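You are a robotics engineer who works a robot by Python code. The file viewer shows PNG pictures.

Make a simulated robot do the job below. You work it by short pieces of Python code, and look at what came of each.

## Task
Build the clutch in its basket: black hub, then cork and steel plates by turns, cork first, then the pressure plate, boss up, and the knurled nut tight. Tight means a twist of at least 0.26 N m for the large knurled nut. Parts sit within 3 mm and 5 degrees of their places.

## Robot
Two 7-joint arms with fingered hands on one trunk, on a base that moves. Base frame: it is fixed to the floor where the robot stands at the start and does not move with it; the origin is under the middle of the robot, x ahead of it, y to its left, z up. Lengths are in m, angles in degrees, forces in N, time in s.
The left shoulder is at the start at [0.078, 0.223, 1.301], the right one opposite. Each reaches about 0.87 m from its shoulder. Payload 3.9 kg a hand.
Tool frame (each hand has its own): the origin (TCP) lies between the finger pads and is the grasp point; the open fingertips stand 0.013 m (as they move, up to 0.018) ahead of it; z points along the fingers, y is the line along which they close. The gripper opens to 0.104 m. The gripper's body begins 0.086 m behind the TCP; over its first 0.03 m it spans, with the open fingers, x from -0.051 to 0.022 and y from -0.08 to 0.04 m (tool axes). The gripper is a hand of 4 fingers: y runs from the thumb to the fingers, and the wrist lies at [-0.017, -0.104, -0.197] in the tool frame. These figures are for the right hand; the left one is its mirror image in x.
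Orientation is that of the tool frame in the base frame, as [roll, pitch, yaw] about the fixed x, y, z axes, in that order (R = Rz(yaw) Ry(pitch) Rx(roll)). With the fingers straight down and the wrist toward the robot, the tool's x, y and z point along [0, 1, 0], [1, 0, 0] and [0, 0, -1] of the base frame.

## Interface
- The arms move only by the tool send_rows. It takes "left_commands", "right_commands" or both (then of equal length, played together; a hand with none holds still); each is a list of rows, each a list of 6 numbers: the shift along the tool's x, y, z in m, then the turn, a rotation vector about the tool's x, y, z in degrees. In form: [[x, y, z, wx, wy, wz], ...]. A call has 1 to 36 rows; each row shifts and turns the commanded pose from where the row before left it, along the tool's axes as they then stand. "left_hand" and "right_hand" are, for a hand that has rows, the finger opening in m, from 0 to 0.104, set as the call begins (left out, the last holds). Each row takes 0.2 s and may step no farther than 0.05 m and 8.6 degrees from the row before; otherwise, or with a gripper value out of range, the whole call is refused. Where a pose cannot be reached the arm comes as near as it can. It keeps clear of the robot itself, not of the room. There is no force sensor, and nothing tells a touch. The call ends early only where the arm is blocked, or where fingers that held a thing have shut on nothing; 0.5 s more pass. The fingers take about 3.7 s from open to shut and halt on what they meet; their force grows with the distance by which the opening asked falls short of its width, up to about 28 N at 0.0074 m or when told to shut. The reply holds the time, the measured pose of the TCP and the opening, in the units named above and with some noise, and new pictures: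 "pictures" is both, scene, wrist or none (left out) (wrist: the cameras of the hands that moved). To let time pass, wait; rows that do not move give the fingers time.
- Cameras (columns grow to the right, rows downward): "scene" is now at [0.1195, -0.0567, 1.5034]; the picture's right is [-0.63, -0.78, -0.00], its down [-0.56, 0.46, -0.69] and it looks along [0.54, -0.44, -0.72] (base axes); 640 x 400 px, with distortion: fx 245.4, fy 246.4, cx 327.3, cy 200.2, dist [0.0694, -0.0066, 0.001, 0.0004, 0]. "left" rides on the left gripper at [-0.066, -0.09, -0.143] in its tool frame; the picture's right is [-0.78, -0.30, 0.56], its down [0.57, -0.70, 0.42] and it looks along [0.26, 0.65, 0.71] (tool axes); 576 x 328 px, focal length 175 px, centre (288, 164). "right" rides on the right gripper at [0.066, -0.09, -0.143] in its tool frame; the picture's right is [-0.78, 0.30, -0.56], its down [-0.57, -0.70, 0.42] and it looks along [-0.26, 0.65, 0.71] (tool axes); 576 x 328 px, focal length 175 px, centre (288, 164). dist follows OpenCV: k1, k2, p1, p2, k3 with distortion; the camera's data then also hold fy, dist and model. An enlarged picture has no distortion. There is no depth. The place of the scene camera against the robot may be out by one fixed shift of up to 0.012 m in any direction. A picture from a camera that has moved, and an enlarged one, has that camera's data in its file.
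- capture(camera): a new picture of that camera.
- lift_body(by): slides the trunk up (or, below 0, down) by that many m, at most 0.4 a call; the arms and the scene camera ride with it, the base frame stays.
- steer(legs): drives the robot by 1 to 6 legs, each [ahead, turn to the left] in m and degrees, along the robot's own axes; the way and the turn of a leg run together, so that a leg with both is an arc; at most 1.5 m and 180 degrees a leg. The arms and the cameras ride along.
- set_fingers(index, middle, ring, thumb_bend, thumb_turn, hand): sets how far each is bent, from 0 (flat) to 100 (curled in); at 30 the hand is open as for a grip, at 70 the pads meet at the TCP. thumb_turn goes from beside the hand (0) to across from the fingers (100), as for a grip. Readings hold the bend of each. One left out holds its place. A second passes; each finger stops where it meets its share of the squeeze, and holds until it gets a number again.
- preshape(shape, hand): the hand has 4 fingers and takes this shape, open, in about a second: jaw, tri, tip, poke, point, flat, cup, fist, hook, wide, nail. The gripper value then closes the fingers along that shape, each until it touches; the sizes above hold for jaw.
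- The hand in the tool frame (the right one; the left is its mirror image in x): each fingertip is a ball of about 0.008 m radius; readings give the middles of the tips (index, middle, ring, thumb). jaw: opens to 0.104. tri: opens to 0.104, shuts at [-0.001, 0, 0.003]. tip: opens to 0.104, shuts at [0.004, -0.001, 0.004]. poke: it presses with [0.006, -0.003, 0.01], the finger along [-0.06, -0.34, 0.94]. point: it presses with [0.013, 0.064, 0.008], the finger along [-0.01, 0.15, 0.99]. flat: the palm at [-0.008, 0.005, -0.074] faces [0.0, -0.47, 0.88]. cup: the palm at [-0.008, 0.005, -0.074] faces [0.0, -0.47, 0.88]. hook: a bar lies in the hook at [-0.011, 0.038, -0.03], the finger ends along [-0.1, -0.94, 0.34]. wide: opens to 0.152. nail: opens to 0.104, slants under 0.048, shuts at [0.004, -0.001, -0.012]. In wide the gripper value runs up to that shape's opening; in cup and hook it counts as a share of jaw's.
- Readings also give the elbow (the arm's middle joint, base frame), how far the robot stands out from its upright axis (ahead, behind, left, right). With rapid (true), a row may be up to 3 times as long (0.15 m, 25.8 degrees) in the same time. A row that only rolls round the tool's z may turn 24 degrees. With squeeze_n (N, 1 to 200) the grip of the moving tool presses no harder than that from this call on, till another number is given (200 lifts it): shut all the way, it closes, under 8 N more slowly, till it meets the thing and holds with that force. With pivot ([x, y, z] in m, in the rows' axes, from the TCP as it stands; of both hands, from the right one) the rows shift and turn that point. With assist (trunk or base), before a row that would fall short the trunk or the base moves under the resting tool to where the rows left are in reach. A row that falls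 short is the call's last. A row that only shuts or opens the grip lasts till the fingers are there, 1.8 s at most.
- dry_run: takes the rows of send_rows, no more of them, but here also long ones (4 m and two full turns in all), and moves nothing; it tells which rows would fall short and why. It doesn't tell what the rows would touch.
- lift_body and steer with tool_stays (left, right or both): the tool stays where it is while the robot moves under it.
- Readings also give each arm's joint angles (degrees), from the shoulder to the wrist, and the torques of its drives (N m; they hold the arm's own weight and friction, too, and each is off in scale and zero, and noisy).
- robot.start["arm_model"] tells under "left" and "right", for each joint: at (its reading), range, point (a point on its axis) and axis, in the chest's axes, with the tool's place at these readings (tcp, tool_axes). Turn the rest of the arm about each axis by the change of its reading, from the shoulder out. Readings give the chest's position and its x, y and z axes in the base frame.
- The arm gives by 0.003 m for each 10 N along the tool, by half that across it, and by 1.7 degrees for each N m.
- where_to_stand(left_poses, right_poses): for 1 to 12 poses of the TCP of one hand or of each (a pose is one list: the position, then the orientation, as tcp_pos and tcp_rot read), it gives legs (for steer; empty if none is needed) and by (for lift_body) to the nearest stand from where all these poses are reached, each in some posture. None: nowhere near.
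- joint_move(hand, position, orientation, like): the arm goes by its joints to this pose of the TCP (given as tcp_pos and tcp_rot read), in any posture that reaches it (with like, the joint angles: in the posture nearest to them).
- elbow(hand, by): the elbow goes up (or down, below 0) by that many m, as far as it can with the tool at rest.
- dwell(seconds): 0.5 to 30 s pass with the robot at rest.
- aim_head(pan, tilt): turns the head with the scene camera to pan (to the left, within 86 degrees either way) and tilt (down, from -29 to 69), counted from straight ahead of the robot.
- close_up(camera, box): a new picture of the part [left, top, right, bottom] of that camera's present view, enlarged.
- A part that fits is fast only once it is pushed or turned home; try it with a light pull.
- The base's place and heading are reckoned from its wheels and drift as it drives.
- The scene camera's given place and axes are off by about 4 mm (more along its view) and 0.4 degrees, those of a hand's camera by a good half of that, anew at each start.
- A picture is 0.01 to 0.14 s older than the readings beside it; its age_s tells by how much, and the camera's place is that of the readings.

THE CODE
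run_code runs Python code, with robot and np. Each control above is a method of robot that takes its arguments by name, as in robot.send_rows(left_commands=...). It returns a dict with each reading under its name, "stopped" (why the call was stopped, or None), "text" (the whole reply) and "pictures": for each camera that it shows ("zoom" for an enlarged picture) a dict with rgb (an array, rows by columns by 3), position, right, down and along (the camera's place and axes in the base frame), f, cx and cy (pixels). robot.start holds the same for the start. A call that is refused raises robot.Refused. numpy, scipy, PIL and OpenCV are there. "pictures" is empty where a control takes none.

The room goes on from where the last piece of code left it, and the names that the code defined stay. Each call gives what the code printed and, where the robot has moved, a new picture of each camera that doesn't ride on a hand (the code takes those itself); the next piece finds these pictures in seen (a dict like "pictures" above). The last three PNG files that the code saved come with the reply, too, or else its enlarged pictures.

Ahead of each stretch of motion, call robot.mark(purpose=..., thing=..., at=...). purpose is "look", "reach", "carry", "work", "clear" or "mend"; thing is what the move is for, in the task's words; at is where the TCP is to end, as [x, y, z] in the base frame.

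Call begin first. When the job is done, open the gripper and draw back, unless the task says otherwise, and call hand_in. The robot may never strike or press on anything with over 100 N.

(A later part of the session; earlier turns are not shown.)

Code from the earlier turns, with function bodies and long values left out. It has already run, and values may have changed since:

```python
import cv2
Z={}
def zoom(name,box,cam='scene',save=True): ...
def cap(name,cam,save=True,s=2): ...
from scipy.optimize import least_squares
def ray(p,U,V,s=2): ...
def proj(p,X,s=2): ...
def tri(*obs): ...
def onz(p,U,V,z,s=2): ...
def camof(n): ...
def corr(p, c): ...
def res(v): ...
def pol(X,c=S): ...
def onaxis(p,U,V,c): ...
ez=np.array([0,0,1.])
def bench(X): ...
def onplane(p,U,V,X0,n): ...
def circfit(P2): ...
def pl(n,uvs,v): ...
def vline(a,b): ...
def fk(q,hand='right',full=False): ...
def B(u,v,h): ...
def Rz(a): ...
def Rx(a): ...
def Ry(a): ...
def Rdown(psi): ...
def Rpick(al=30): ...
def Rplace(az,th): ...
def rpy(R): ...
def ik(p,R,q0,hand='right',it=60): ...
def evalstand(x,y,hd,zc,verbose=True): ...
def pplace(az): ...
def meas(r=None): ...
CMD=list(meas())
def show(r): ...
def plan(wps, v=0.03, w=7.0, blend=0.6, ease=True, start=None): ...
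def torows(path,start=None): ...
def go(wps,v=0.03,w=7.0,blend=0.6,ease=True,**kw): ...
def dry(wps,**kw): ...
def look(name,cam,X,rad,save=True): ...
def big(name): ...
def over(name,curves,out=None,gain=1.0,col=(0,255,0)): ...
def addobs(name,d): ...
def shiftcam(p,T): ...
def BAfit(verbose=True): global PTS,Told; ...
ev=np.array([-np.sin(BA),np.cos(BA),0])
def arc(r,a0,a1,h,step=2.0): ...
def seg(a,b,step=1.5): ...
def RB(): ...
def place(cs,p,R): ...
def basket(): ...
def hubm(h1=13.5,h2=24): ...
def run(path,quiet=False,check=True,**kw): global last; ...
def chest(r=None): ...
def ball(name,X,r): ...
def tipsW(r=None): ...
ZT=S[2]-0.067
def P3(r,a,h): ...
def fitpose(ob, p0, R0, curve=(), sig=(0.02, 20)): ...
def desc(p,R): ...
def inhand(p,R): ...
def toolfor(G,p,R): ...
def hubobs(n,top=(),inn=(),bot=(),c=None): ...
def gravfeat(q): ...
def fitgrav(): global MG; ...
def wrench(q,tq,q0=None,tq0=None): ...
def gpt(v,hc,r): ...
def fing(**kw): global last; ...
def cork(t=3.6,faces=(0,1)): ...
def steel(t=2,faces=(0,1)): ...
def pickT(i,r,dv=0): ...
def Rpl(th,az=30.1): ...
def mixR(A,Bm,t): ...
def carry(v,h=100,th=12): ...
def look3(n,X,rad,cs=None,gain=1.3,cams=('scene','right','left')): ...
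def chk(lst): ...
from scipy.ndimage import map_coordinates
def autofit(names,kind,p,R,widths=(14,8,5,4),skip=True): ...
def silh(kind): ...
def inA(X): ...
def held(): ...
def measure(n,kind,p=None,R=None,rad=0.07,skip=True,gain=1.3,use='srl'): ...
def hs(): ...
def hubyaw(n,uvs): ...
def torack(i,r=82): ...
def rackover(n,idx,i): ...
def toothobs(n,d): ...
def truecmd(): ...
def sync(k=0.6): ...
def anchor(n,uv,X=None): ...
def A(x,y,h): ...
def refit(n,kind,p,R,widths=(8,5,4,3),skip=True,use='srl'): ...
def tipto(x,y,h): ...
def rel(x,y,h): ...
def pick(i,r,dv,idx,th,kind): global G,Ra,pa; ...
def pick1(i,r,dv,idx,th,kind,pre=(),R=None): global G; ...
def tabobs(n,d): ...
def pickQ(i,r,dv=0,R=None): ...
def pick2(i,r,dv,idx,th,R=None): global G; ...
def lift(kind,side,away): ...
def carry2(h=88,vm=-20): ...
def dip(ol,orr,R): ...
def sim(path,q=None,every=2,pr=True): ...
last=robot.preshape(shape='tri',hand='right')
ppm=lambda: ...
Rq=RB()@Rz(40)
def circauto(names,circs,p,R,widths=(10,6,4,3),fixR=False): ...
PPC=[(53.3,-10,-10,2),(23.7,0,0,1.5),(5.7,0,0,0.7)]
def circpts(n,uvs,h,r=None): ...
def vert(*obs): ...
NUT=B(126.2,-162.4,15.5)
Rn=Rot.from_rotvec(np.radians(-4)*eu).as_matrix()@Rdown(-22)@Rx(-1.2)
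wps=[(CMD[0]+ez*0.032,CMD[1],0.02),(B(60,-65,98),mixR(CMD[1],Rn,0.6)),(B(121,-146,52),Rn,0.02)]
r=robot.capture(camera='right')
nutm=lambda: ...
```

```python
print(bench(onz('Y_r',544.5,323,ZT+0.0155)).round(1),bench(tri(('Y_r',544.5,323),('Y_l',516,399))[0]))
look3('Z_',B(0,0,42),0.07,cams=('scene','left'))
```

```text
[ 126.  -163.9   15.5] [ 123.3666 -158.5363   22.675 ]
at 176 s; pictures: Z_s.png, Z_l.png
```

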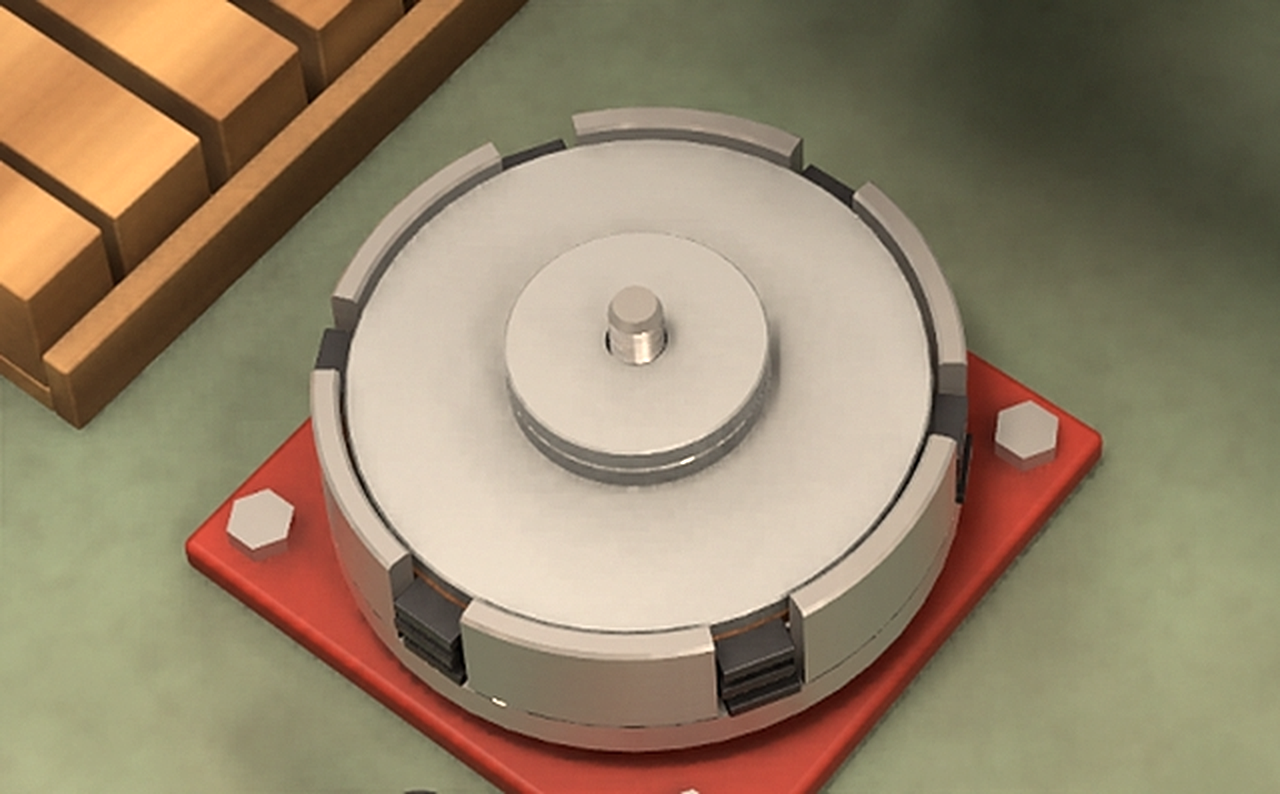

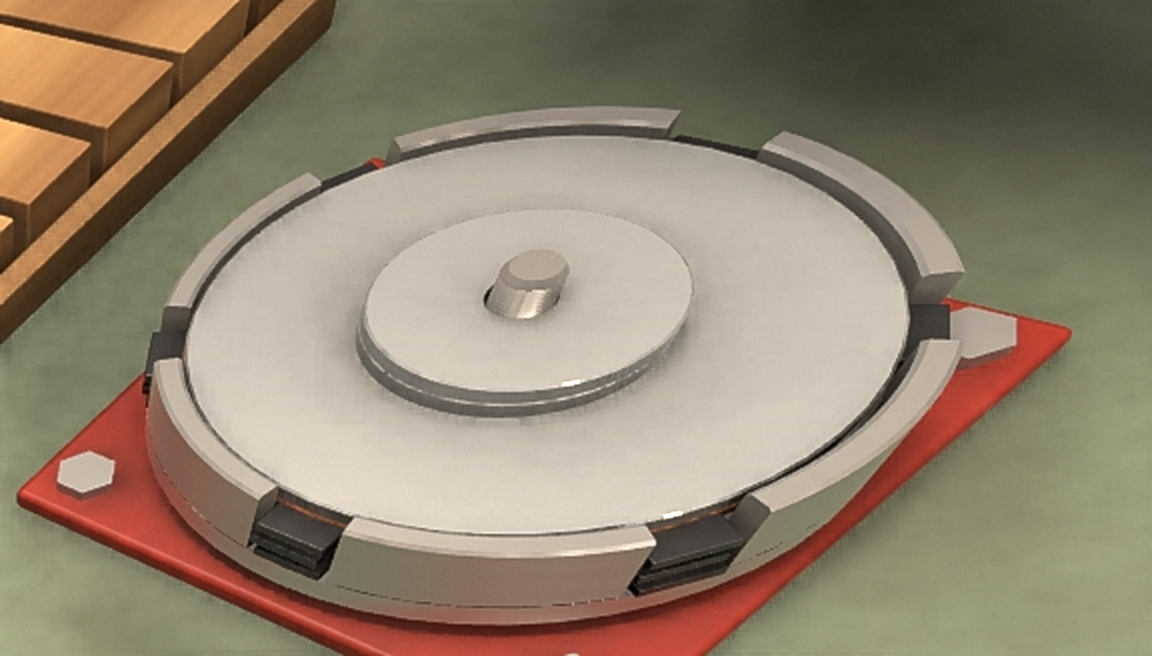

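```python
anchor('Z_s',(636,304));anchor('Z_l',(538,267))
pp_,Rp_=circauto(['Z_s','Z_l'],PPC,B(0.3,0,55),Rq)
print(bench(tri(('Z_s',636.5,339),('Z_l',523,294))[0]))
sync(0.6);q0,tq0=last['right_joint angles'],last['right_joint torques']
tn=B(126.8,-162.3,15.8)
go([(tn+ez*0.014+ev*0.001,Rn,0.012),(tn,Rn,0.005)],right_hand=0.047)
print([bench(t).round(1) for t in tipsW()]);print(wrench(last['right_joint angles'],last['right_joint torques'],q0,tq0))
look3('Y_',NUT,0.05,cs=[],cams=('right','left'),gain=1.6)
```

```text
Z_s shift [ 0.6  0.7 -0.4]
Z_l shift [ 0.7  1.6 -1.3]
n 567 med 0.97 bench [ 0.4 -0.1 55.1] rpy in bench [ 0.3 -0.2 40. ]
[ 0.1716  0.3209 57.2524]
cmd - meas at tips (mm) [[0.4, 0.0, 0.7], [-0.1, -0.2, 0.6], [0.8, 0.1, 0.8], [-0.3, -0.4, 0.1]]
EXTRA ["right joints allow a turn about the tool's z of: [80.0, -40.0]"]
t 177.2 stopped None tcp [ 0.8284 -0.5949  0.8155] bench [ 126.7 -163.1   16.2] rot [177.2, 3.6, 80.6] gap 0.0467
 err mm [ 0.1 -0.8  0.4] deg [ 0.09 -0.12 -0.12] q [24.3, 41.3, -30.5, 61.1, 28.3, -36.3, 29.1] tq [14.62, 6.61, 4.84, 2.66, -1.1, 0.77, 0.06]
 tips [[10.4, 31.4, 4.4], [-10.7, 30.5, 4.5], [-30.3, -7.6, -54.2], [0.7, -31.9, 3.2]] bend [52.0, 52.0, 95.0, 52.0, 100.0] elbow [-296.  -13.  308.] chest [0.1721, -0.1479, 1.3002]
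[array([ 159.8, -165.6,   12.7]), array([ 151.1, -184.8,   13.8]), array([ 107.1, -184.1,   71.7]), array([  97.5, -150.8,   11.4])]
(array([-4.5609,  1.1076,  1.2742]), array([-0.1645, -0.8382,  0.0185]))
at 177 s; pictures: scene, Y_r.png, Y_l.png
```

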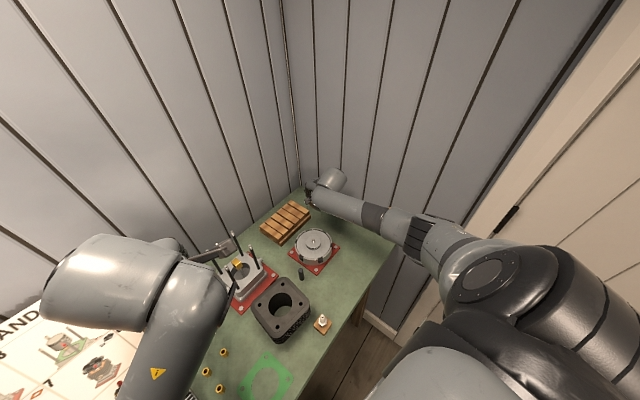

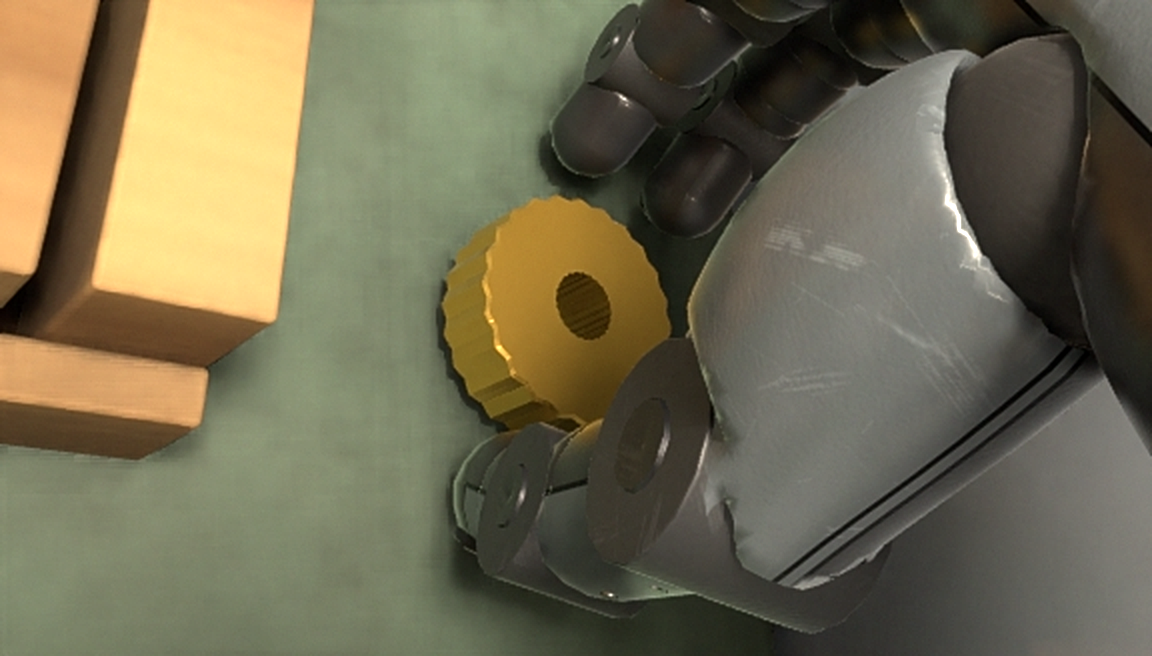

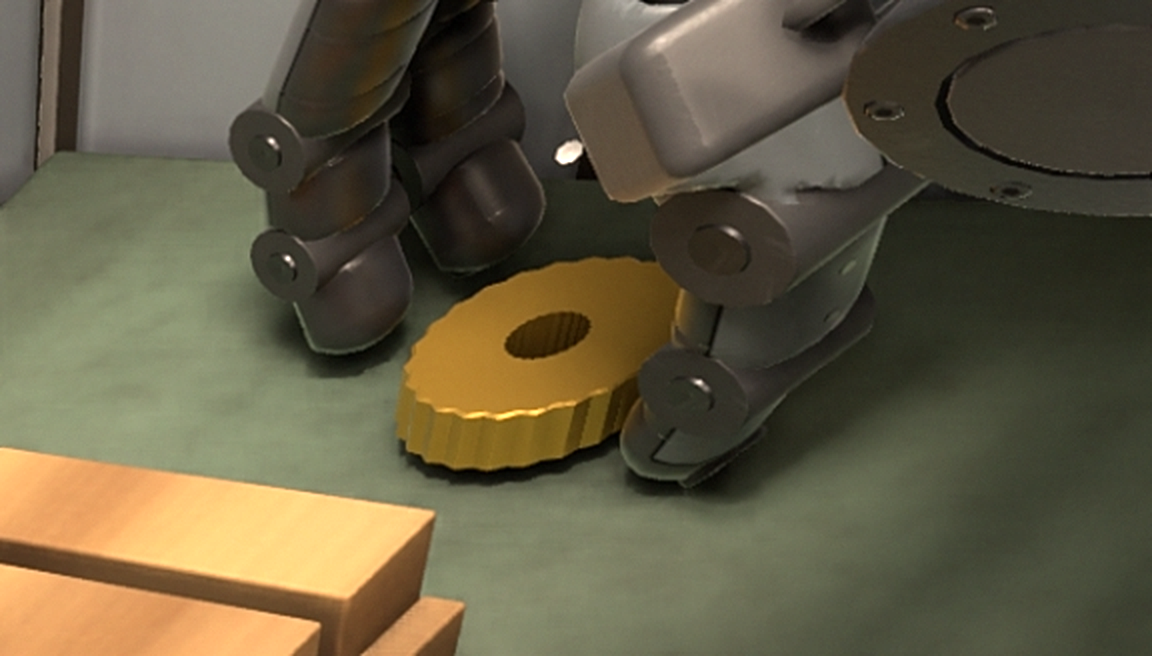

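```python
pp2=(CMD[0]-ez*0.002,CMD[1])
run([pp2]*7,right_hand=0.0,squeeze_n=14)
print([bench(t).round(1) for t in tipsW()]);print(wrench(last['right_joint angles'],last['right_joint torques'],q0,tq0))
look3('Y_',NUT,0.05,cs=[],cams=('right','left'),gain=1.6)
```

```text
EXTRA ["right joints allow a turn about the tool's z of: [80.0, -20.0]"]
t 179.1 stopped None tcp [ 0.8265 -0.5938  0.8143] bench [ 125.1 -161.6   15. ] rot [177.4, 3.6, 80.7] gap 0.0259
 err mm [-1.8  0.3  1.2] deg [ 0.12  0.08 -0.03] q [24.2, 41.2, -30.6, 61.1, 28.3, -36.2, 29.1] tq [13.96, 6.58, 4.31, 2.21, -0.91, 0.73, 0.0]
 tips [[9.1, 20.0, 4.3], [-10.8, 16.9, 2.2], [-29.6, -7.0, -59.7], [0.0, -25.1, 3.9]] bend [60.0, 63.0, 99.0, 60.0, 100.0] elbow [-296.  -13.  308.] chest [0.1715, -0.1475, 1.3002]
[array([ 147.2, -161. ,   11. ]), array([ 136.8, -178.1,   14.2]), array([ 106.4, -181.9,   76. ]), array([ 101.9, -152.6,    9.9])]
(array([-5.0647,  2.267 ,  2.9112]), array([-0.4704, -0.8685, -0.2372]))
at 179 s; pictures: scene, Y_r.png, Y_l.png
```

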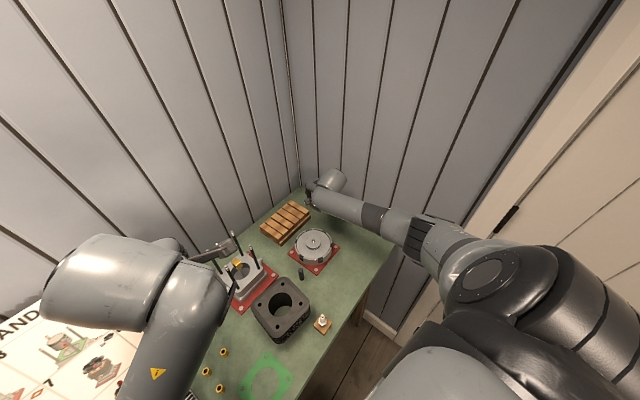

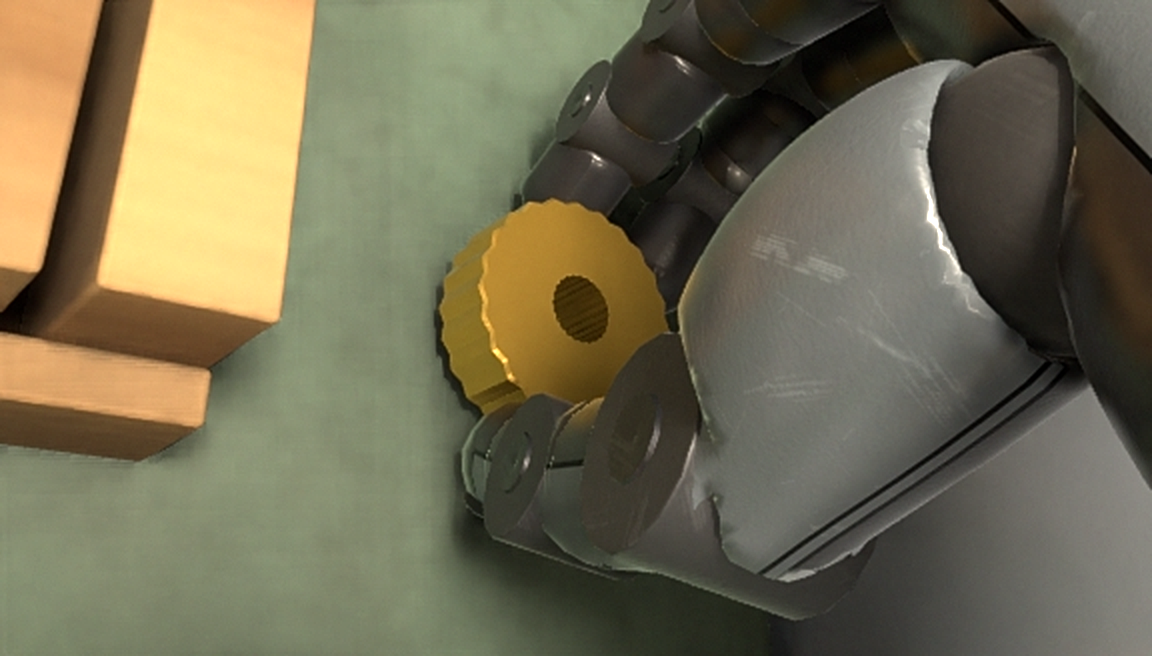

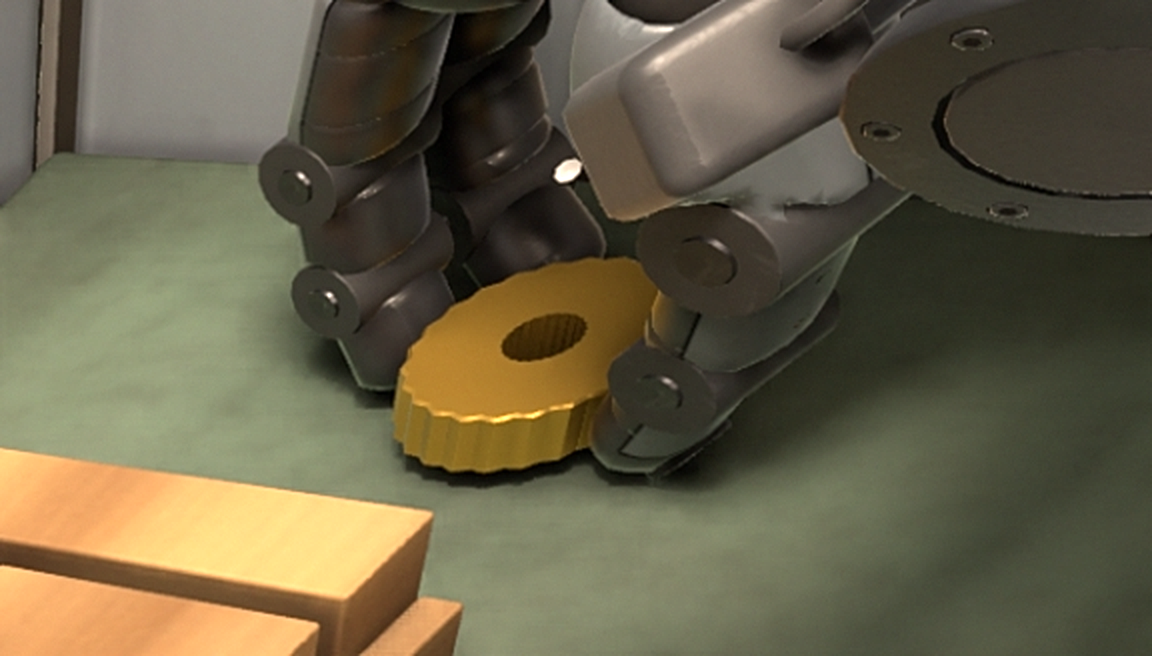

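```python
cp,cR=chest()
# end disc of the forearm, seen in Y_l and lying on joint 6's axis
_,_,Ps,As=fk(np.array(last['right_joint angles']),'right',True);Pw=Ps@cR.T+cp;Aw=As@cR.T
c,d=ray('Y_l',1125,100);s=np.linalg.lstsq(np.c_[d,-Aw[5]],Pw[5]-c,rcond=None);print('disc along J6',s[0],np.sqrt(s[1]),bench(Pw[5]+s[0][1]*Aw[5]).round(0),[bench(p).round(0) for p in Pw[3:]],RB().T@Aw[5])
sd=s[0][1]
G=inhand(B(126.2,-162.4,17),RB()@Rz(-22))
def nutT(h,psi,du=0,dv=0): return toolfor(G,B(du,dv,h),RB()@Rz(psi))
wps=[(CMD[0]+ez*0.04+ev*0.012,CMD[1],0.015),toolfor(G,B(70,-85,100),RB()@Rz(-5)),nutT(100,45),nutT(90,45)+(0.006,)]
q=sim(plan(wps),every=3)
for psi in list(range(45,91,15))+list(range(75,-181,-15)):
    p,R=nutT(75,psi);q,e,Ps=ik(cR.T@(p-cp),cR.T@R,q,it=12);_,_,Ps,As=fk(q,'right',True);Pw=Ps@cR.T+cp;Aw=As@cR.T
    print(psi,q.round(0),round(e*1000,1),'elb',bench(Pw[3]).round(0),'J6',bench(Pw[5]).round(0),'disc',bench(Pw[5]+sd*Aw[5]).round(0),'J7',bench(Pw[6]).round(0),'cam',bench(p+R@[.066,-.09,-.143]).round(0))
print('left tcp',bench(np.array(last['left_tcp_pos'])).round(0),'left cam',bench(Z['Y_l']['position']).round(0))
```

```text
disc along J6 [ 0.4127 -0.093 ] [0.0019] [ 16. -37. 173.] [array([-298.,  -11.,  308.]), array([-203.,  -44.,  256.]), array([  18., -123.,  207.]), array([  50., -139.,  165.])] [ 0.0258 -0.931   0.3643]
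0 tcp [ 127. -161.   18.] wrist [  20. -123.  210.] cam [ 65. -55. 152.] elb [-297.  -12.  309.] q [ 24.  41. -31.  61.  28. -37.  29.] 0.0
3 tcp [ 120. -143.   57.] wrist [  12. -109.  249.] cam [ 55. -40. 191.] elb [-322.  -28.  316.] q [ 21.  46. -29.  74.  29. -43.  31.] 0.0
6 tcp [ 72. -88.  94.] wrist [-41. -83. 287.] cam [-17.  -5. 228.] elb [-386.  -60.  345.] q [ 10.  58. -27.  97.  38. -43.  24.] 0.0
9 tcp [ 41. -51.  98.] wrist [-67. -85. 291.] cam [-71.  -4. 232.] elb [-405.  -83.  389.] q [  8.  69. -31. 105.  58. -35.   2.] 0.0
12 tcp [ 12. -17.  98.] wrist [-77. -86. 291.] cam [-110.  -12.  232.] elb [-406.  -93.  418.] q [ 10.  75. -33. 108.  84. -35. -31.] 0.0
15 tcp [-1. -1. 90.] wrist [-78. -84. 282.] cam [-122.  -16.  224.] elb [-410.  -88.  401.] q [  7.  72. -29. 107.  90. -42. -44.] 0.0
16 tcp [-1. -1. 88.] wrist [-78. -84. 281.] cam [-122.  -16.  222.] elb [-411.  -86.  396.] q [  6.  71. -28. 107.  89. -43. -45.] 0.0
45 [  6.  68. -28. 105.  88. -43. -46.] 0.0 elb [-410.  -81.  384.] J6 [-78. -84. 265.] disc [-89.  -0. 304.] J7 [-51. -61. 223.] cam [-122.  -16.  207.]
60 [ 11.  64. -27.  98.  97. -56. -66.] 0.0 elb [-389.  -76.  372.] J6 [ -54. -101.  265.] disc [-56. -24. 317.] J7 [-34. -72. 223.] cam [-114.  -47.  207.]
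75 [ 16.  60. -27.  91. 100. -68. -81.] 0.0 elb [-362.  -69.  363.] J6 [ -25. -112.  265.] disc [-25. -39. 323.] J7 [-14. -79. 223.] cam [-98. -75. 207.]
90 [ 23.  58. -31.  84. 102. -79. -94.] 0.0 elb [-331.  -64.  363.] J6 [   4. -115.  265.] disc [  7. -43. 325.] J7 [  7. -80. 223.] cam [-75. -98. 207.]
75 [ 16.  60. -27.  91. 100. -69. -81.] 0.0 elb [-362.  -68.  362.] J6 [ -25. -112.  265.] disc [-25. -39. 323.] J7 [-14. -79. 223.] cam [-98. -75. 207.]
60 [  9.  62. -24.  98.  95. -58. -66.] 0.0 elb [-392.  -70.  361.] J6 [ -54. -101.  265.] disc [-57. -24. 317.] J7 [-34. -72. 223.] cam [-114.  -47.  207.]
45 [  3.  64. -23. 105.  84. -47. -46.] 0.0 elb [-416.  -71.  365.] J6 [-78. -84. 265.] disc [-88.  -0. 304.] J7 [-51. -61. 223.] cam [-122.  -16.  207.]
30 [ -1.  64. -24. 110.  66. -39. -21.] 0.0 elb [-435.  -68.  364.] J6 [-97. -61. 265.] disc [-119.   28.  281.] J7 [-65. -46. 223.] cam [-122.   16.  207.]
15 [ -6.  59. -23. 113.  43. -40.   4.] 0.0 elb [-452.  -50.  340.] J6 [-110.  -34.  265.] disc [-138.   54.  255.] J7 [-75. -27. 223.] cam [-114.   47.  207.]
0 [ -9.  50. -21. 114.  24. -47.  22.] 0.0 elb [-461.  -21.  306.] J6 [-115.   -4.  265.] disc [-142.   80.  237.] J7 [-80.  -7. 223.] cam [-98.  75. 207.]
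-15 [-10.  41. -20. 114.   9. -56.  37.] 0.0 elb [-460.   11.  277.] J6 [-112.   25.  265.] disc [-134.  106.  225.] J7 [-79.  14. 223.] cam [-75.  98. 207.]
-30 [ -8.  34. -21. 113.  -3. -65.  49.] 0.0 elb [-448.   41.  254.] J6 [-101.   54.  265.] disc [-119.  131.  217.] J7 [-72.  34. 223.] cam [-47. 114. 207.]
-45 [ -6.  26. -21. 109. -13. -75.  59.] 0.0 elb [-429.   70.  236.] J6 [-84.  78. 265.] disc [-96. 153. 211.] J7 [-61.  51. 223.] cam [-16. 122. 207.]
-60 [ -3.  19. -19. 105. -21. -84.  68.] 0.0 elb [-404.  102.  223.] J6 [-61.  97. 265.] disc [-67. 170. 208.] J7 [-46.  65. 223.] cam [ 16. 122. 207.]
-75 [  1.  10. -16.  99. -30. -91.  75.] 0.0 elb [-374.  138.  215.] J6 [-34. 110. 265.] disc [-32. 182. 207.] J7 [-27.  75. 223.] cam [ 47. 114. 207.]
-90 [  6.   1. -10.  91. -38. -97.  82.] 0.0 elb [-340.  172.  216.] J6 [ -4. 115. 265.] disc [  5. 186. 206.] J7 [ -7.  80. 223.] cam [ 75.  98. 207.]
-105 [  12.   -6.   -2.   84.  -44. -102.   91.] 0.0 elb [-305.  198.  225.] J6 [ 26. 112. 265.] disc [ 40. 182. 206.] J7 [ 14.  79. 223.] cam [ 98.  75. 207.]
-120 [  19.  -11.    7.   76.  -50. -106.  100.] 0.0 elb [-270.  214.  240.] J6 [ 54. 101. 265.] disc [ 72. 172. 208.] J7 [ 34.  72. 223.] cam [114.  47. 207.]
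-135 [  27.  -15.   20.   68.  -55. -109.  110.] 0.0 elb [-235.  225.  260.] J6 [ 78.  84. 265.] disc [101. 157. 212.] J7 [ 51.  61. 223.] cam [122.  16. 207.]
-150 [  37.  -17.   36.   60.  -60. -111.  121.] 0.0 elb [-200.  230.  286.] J6 [ 97.  61. 265.] disc [125. 136. 217.] J7 [ 65.  46. 223.] cam [122. -16. 207.]
-165 [  49.  -18.   57.   54.  -68. -111.  132.] 0.0 elb [-167.  229.  318.] J6 [110.  34. 265.] disc [144. 110. 225.] J7 [ 75.  27. 223.] cam [114. -47. 207.]
-180 [  60.  -15.   80.   48.  -78. -109.  144.] 0.0 elb [-138.  218.  353.] J6 [115.   4. 265.] disc [157.  81. 235.] J7 [ 80.   7. 223.] cam [ 98. -75. 207.]
left tcp [ 10. 313. 288.] left cam [-92. 266. 432.]
at 179 s; pictures: none, as the robot has not moved
```

```python
robot.mark(purpose='carry',thing='knurled nut',at=list(map(float,B(0,0,75))))
wps=[(CMD[0]+ez*0.04+ev*0.012,CMD[1],0.015),toolfor(G,B(70,-85,98),RB()@Rz(0)),nutT(98,50),nutT(91,50)+(0.006,)]
go(wps,v=0.025)
p,R=held();desc(p,R)
look3('a_',B(0,0,70),0.045,cs=[])
```

```text
EXTRA ["right joints allow a turn about the tool's z of: [190.0, -160.0]"]
t 182.8 stopped None tcp [ 0.6667 -0.4656  0.8894] bench [-2.4 -1.3 90.1] rot [177.6, 3.7, 152.9] gap 0.0257
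 err mm [-1.2 -0.8  1.1] deg [-0.22  0.    0.19] q [9.4, 71.9, -29.8, 105.6, 95.0, -44.6, -51.9] tq [11.06, 7.45, 7.29, 1.15, -0.32, 0.5, 0.11]
 tips [[9.1, 20.0, 4.3], [-10.8, 16.9, 2.2], [-30.5, -5.1, -63.7], [0.0, -25.1, 3.9]] bend [60.0, 63.0, 100.0, 60.0, 100.0] elbow [-402.  -90.  404.] chest [0.1734, -0.1475, 1.3]
bench [-1.3 -0.5 92.1] rpy in bench [-0.1  0.2 50.2]
at 183 s; pictures: scene, a_s.png, a_r.png, a_l.png
```

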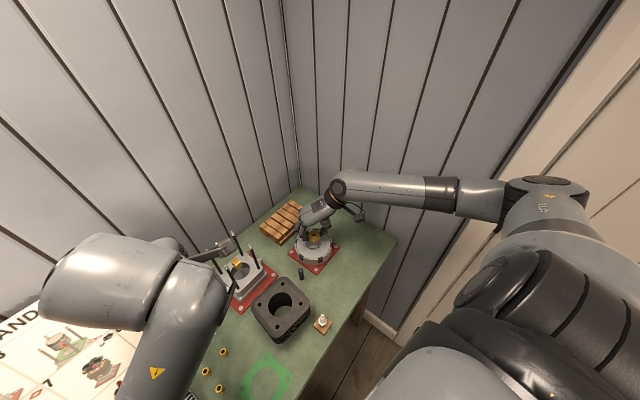

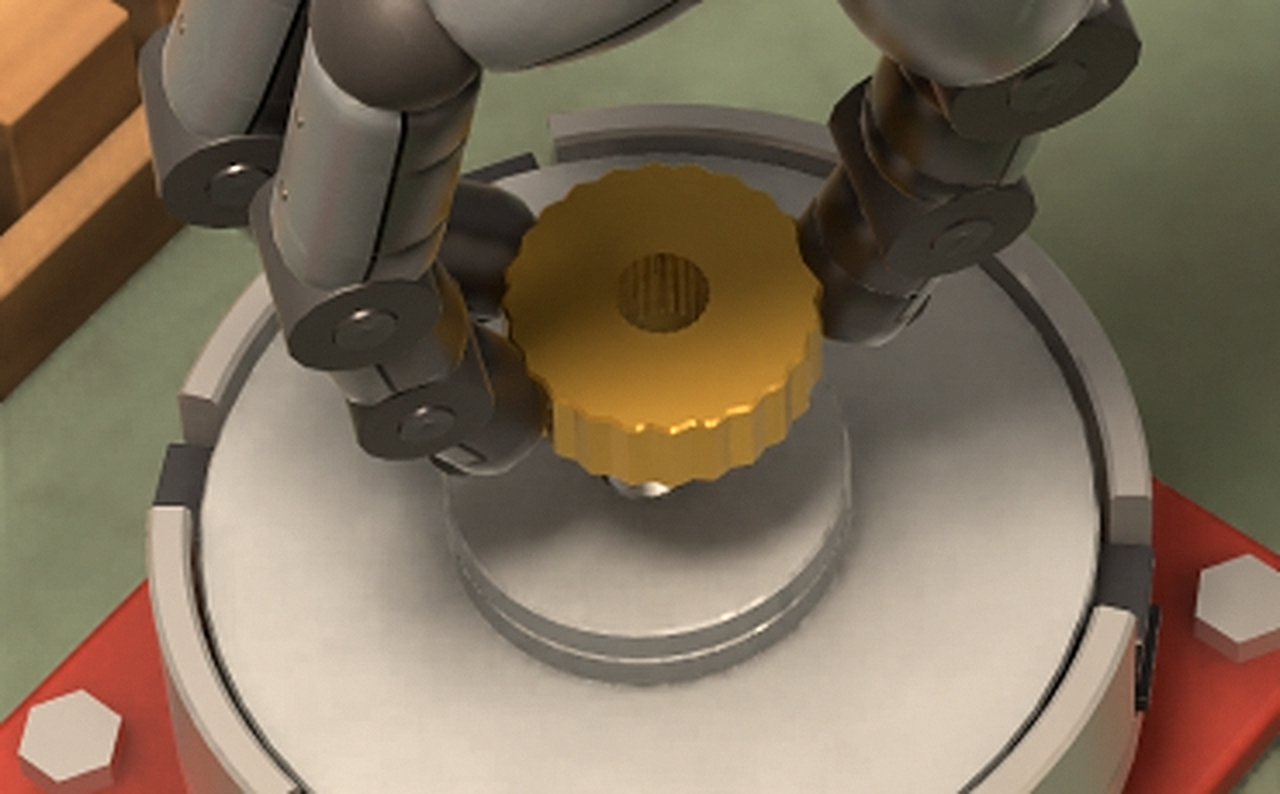

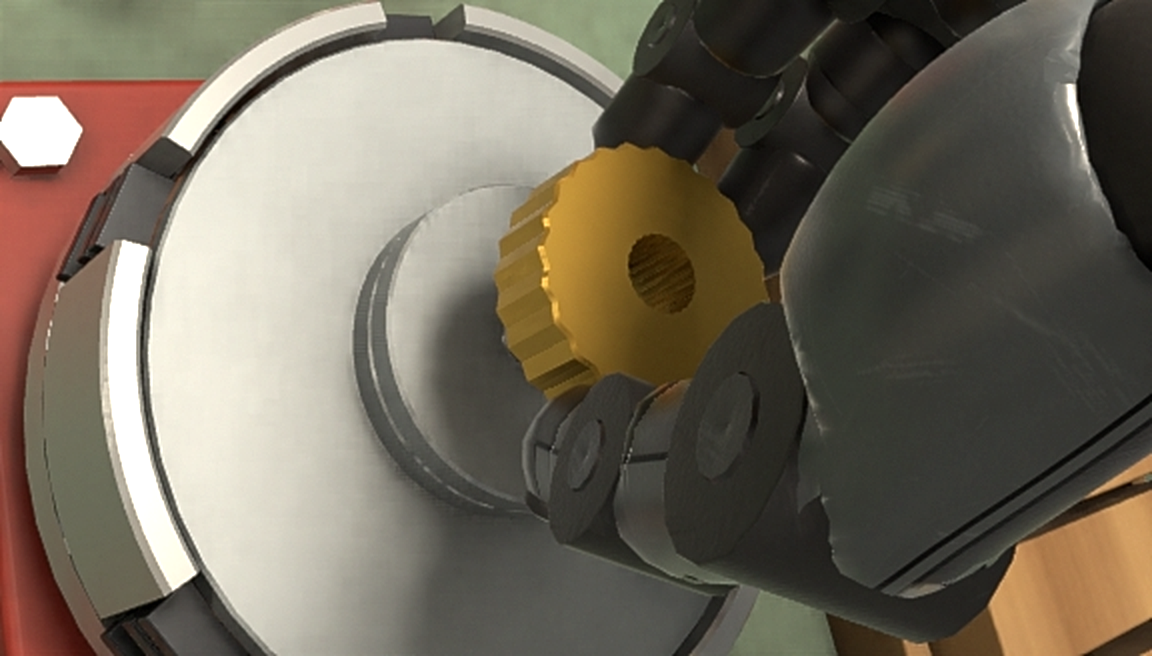

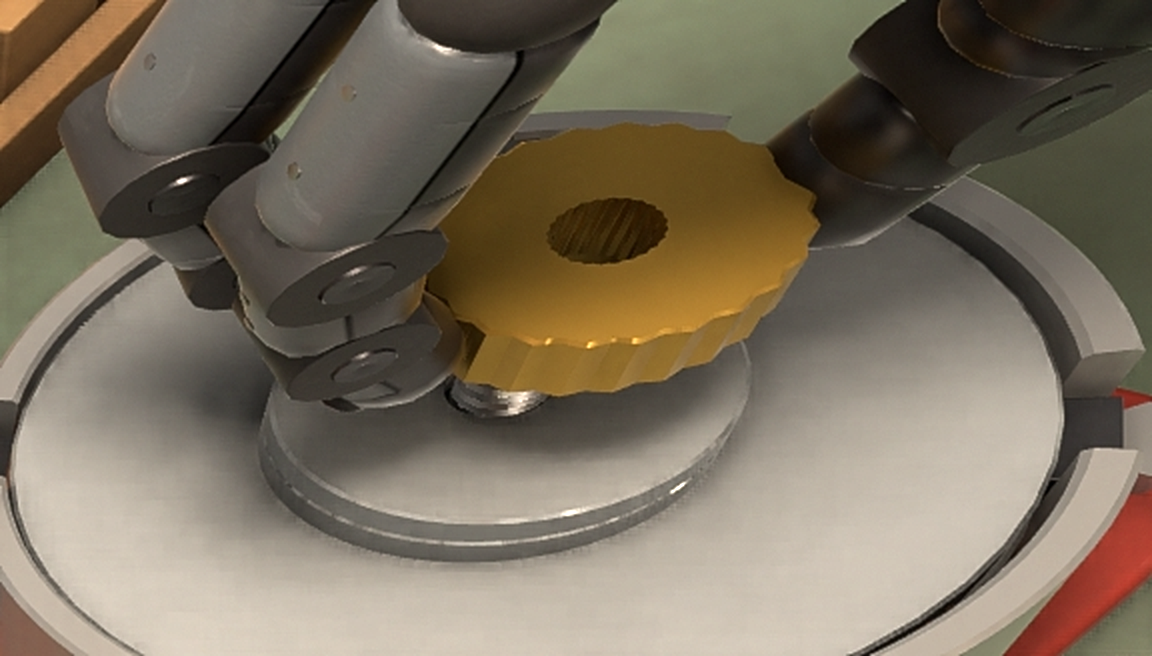

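```python
def edges(n,p,R,circs,wd,im=None,thr=5):
    im=cv2.GaussianBlur(Z[n]['rgb'].astype(float),(0,0),0.7) if im is None else im;D=[]
    for (r,h,_,step) in circs:
        Q=arc(r,0,360,h,step);N=Q*[1,1,0]/r
        a=proj(n,p+Q@R.T/1000);T=np.cross([0,0,1],N);tg=proj(n,p+(Q+0.1*T)@R.T/1000)-a;nn=np.c_[-tg[:,1],tg[:,0]];nn/=np.linalg.norm(nn,axis=1)[:,None]
        ss=np.arange(-wd-1,wd+1.01,0.5);U=(a[:,None,:]+ss[None,:,None]*nn[:,None,:])/2-0.5
        I=np.stack([map_coordinates(im[...,c],[U[...,1],U[...,0]],order=1,mode='nearest') for c in range(3)],-1)
        g=np.linalg.norm(I[:,4:]-I[:,:-4],axis=2);j=g.argmax(1);hh,w=im.shape[:2]
        ok=(g.max(1)>thr)&(j>0)&(j<g.shape[1]-1)&(a[:,0]>5)&(a[:,1]>5)&(a[:,0]<2*w-5)&(a[:,1]<2*hh-5)
        D.append((Q[ok],(a+nn*ss[2:-2][j][:,None])[ok],nn[ok]))
    return [np.concatenate(x) for x in zip(*D)]
def anchorpp(n,widths=(16,10,6,4)):
    p=pp_.copy();R=RB()
    for wd in widths:
        Q,b,nn=edges(n,p,R,[(53.3,-10,0,2),(23.7,0,0,1)],wd)
        s=least_squares(lambda v:((proj(n,p+np.r_[v,0]+Q@R.T/1000)-b)*nn).sum(1),np.zeros(2),x_scale=.001,loss='cauchy',f_scale=max(1.2,wd/4));p=p+np.r_[s.x,0]
    anchor(n,proj(n,p)[0],pp_)
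for c in 'srl': anchorpp('a_'+c)
X,e=tri(('a_s',663.5,292.5),('a_r',661.5,273.5),('a_l',607.5,231));print(bench(X),e)
NC=[(17.9,0,0,1),(5.25,0,0,0.6)]
pn,Rn_=circauto(['a_s','a_r','a_l'],NC,X,held()[1],widths=(12,10,8))
for c in 'srl': over('a_'+c,place(ppm(),pp_,RB())+place([arc(18.2,0,360,0,1.5),arc(5.25,0,360,0,1.5),arc(18.2,0,360,-12,1.5)],pn,Rn_),gain=1.3)
```

```text
a_s shift [ 0.5  0.4 -0.2]
a_r shift [-0.6 -0.2 -0.4]
a_l shift [ 0.3  1.7 -1.3]
[-3.3772 -0.7132 91.7053] [0.0002 0.0002 0.0001]
n 429 med 1.47 bench [-3.4 -0.6 91.6] rpy in bench [-2.7 -0.4 50.2]
at 183 s; pictures: a_s.png, a_r.png, a_l.png
```

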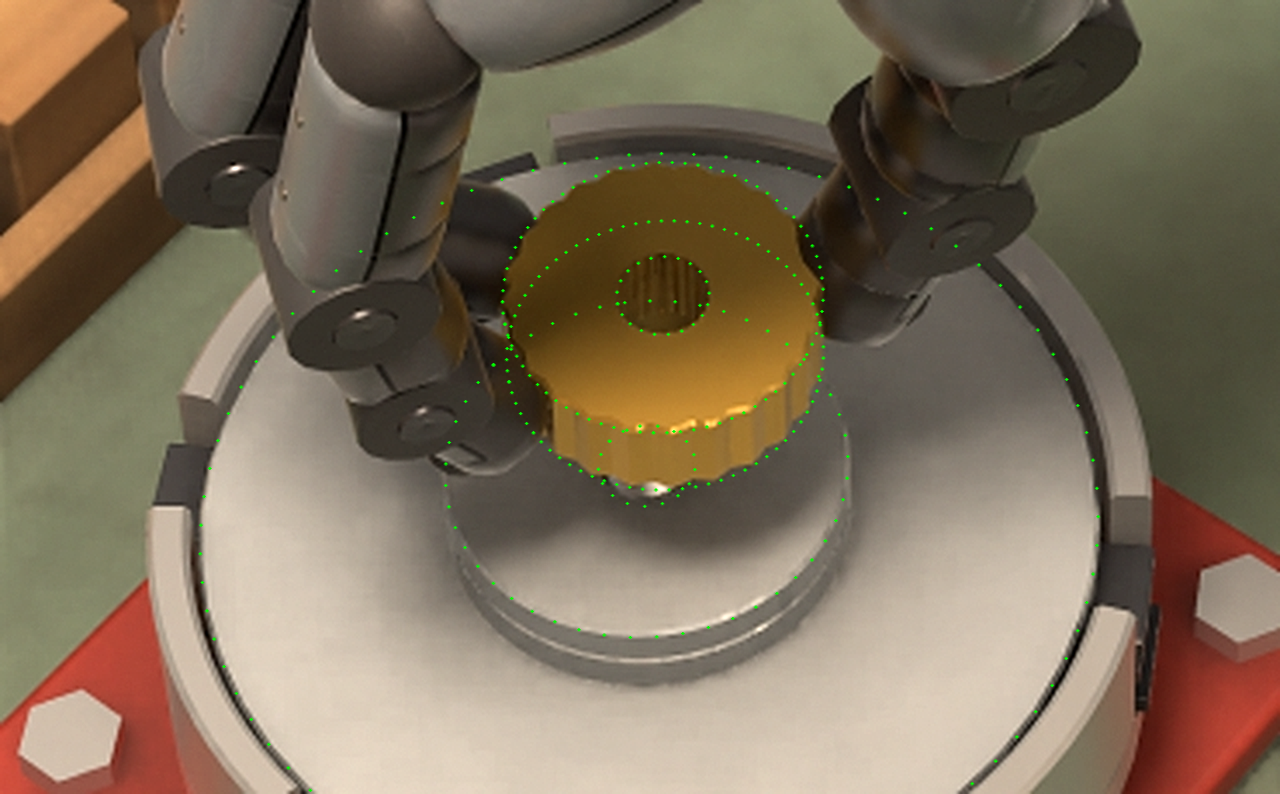

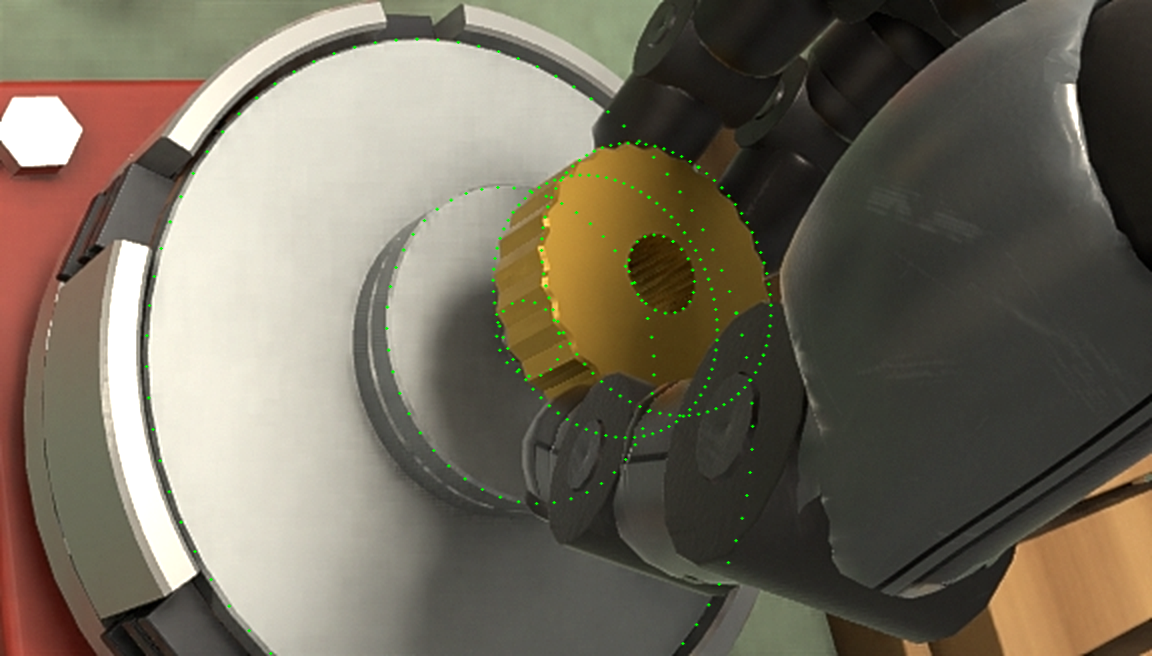

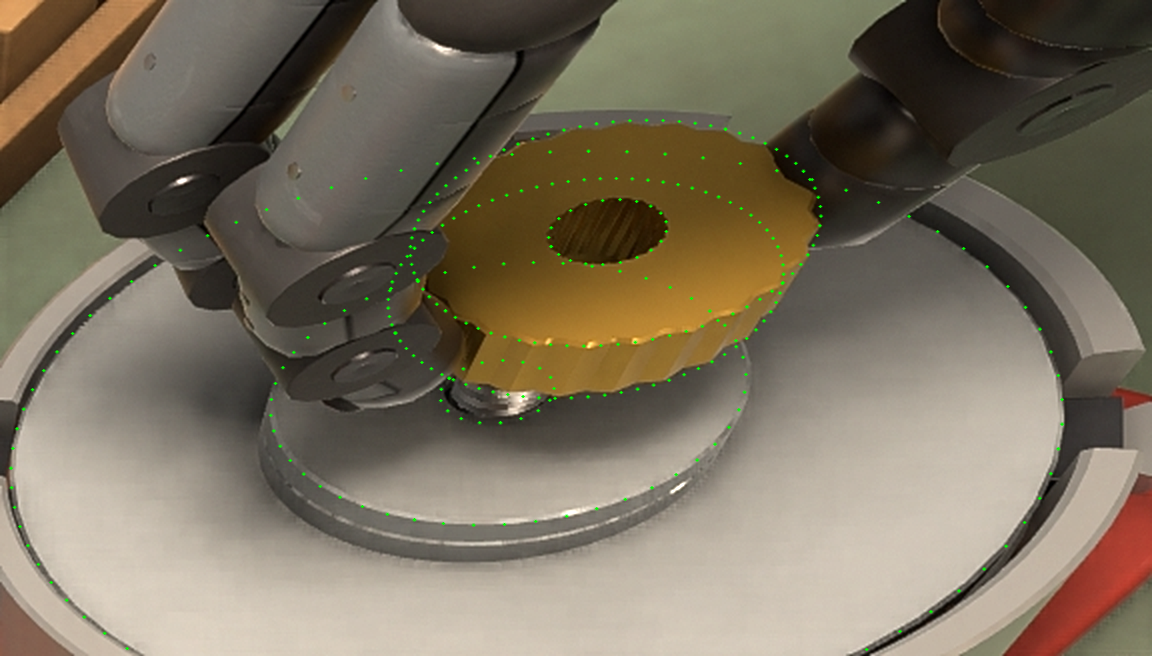

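```python
G=inhand(pn,RB()@Rz(50.2)@Rx(-2.2));sync(0.6)
go([nutT(85,50)],v=0.004)
def nutmeas(pre,show=True,p=None,R=None,cams='srl',widths=(16,12,8,6)):
    if p is None: p,R=held()
    for c in ('scene','right','left'):
        look(pre+c[0],c,B(0,0,66),0.045,save=False)
        if c[0] in cams: anchorpp(pre+c[0])
    pn,Rn_=circauto([pre+c for c in cams],NC,p,R,widths=widths)
    if show:
        for c in 'srl': over(pre+c,place(ppm()[:2],pp_,RB())+place([arc(18.2,0,360,0,2.5),arc(5.25,0,360,0,1.5)],pn,Rn_),gain=1.3)
    return pn,Rn_
desc(*held());pn,Rn_=nutmeas('b_')
```

```text
cmd - meas at tips (mm) [[1.4, 0.6, -0.2], [1.6, 0.6, -1.5], [0.9, 0.8, -0.5], [1.2, 0.7, 0.5]]
EXTRA ["right joints allow a turn about the tool's z of: [190.0, -150.0]"]
t 183.9 stopped None tcp [ 0.672  -0.4649  0.8817] bench [ 3.  -1.8 82.4] rot [177.6, 1.6, 152.3] gap 0.0257
 err mm [ 2.2 -0.7 -1.1] deg [-0.04 -0.09 -0.4 ] q [11.2, 70.0, -30.6, 102.7, 96.2, -46.9, -52.3] tq [10.45, 7.29, 7.12, 1.43, -0.39, 0.67, 0.1]
 tips [[9.1, 20.0, 4.3], [-10.8, 16.9, 2.2], [-30.5, -5.1, -63.7], [0.0, -25.1, 3.9]] bend [60.0, 63.0, 100.0, 60.0, 100.0] elbow [-393.  -88.  396.] chest [0.1734, -0.1475, 1.3]
bench [ 2.  -1.1 83.9] rpy in bench [-0.1 -0.  49.6]
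b_s shift [ 0.5  0.3 -0.1]
b_r shift [-0.3 -0.6 -0.1]
b_l shift [ 0.5  1.7 -1.3]
n 438 med 1.46 bench [ 0.4 -1.6 85.5] rpy in bench [-0.9 -0.2 49.6]
at 184 s; pictures: scene, b_s.png, b_r.png, b_l.png
```

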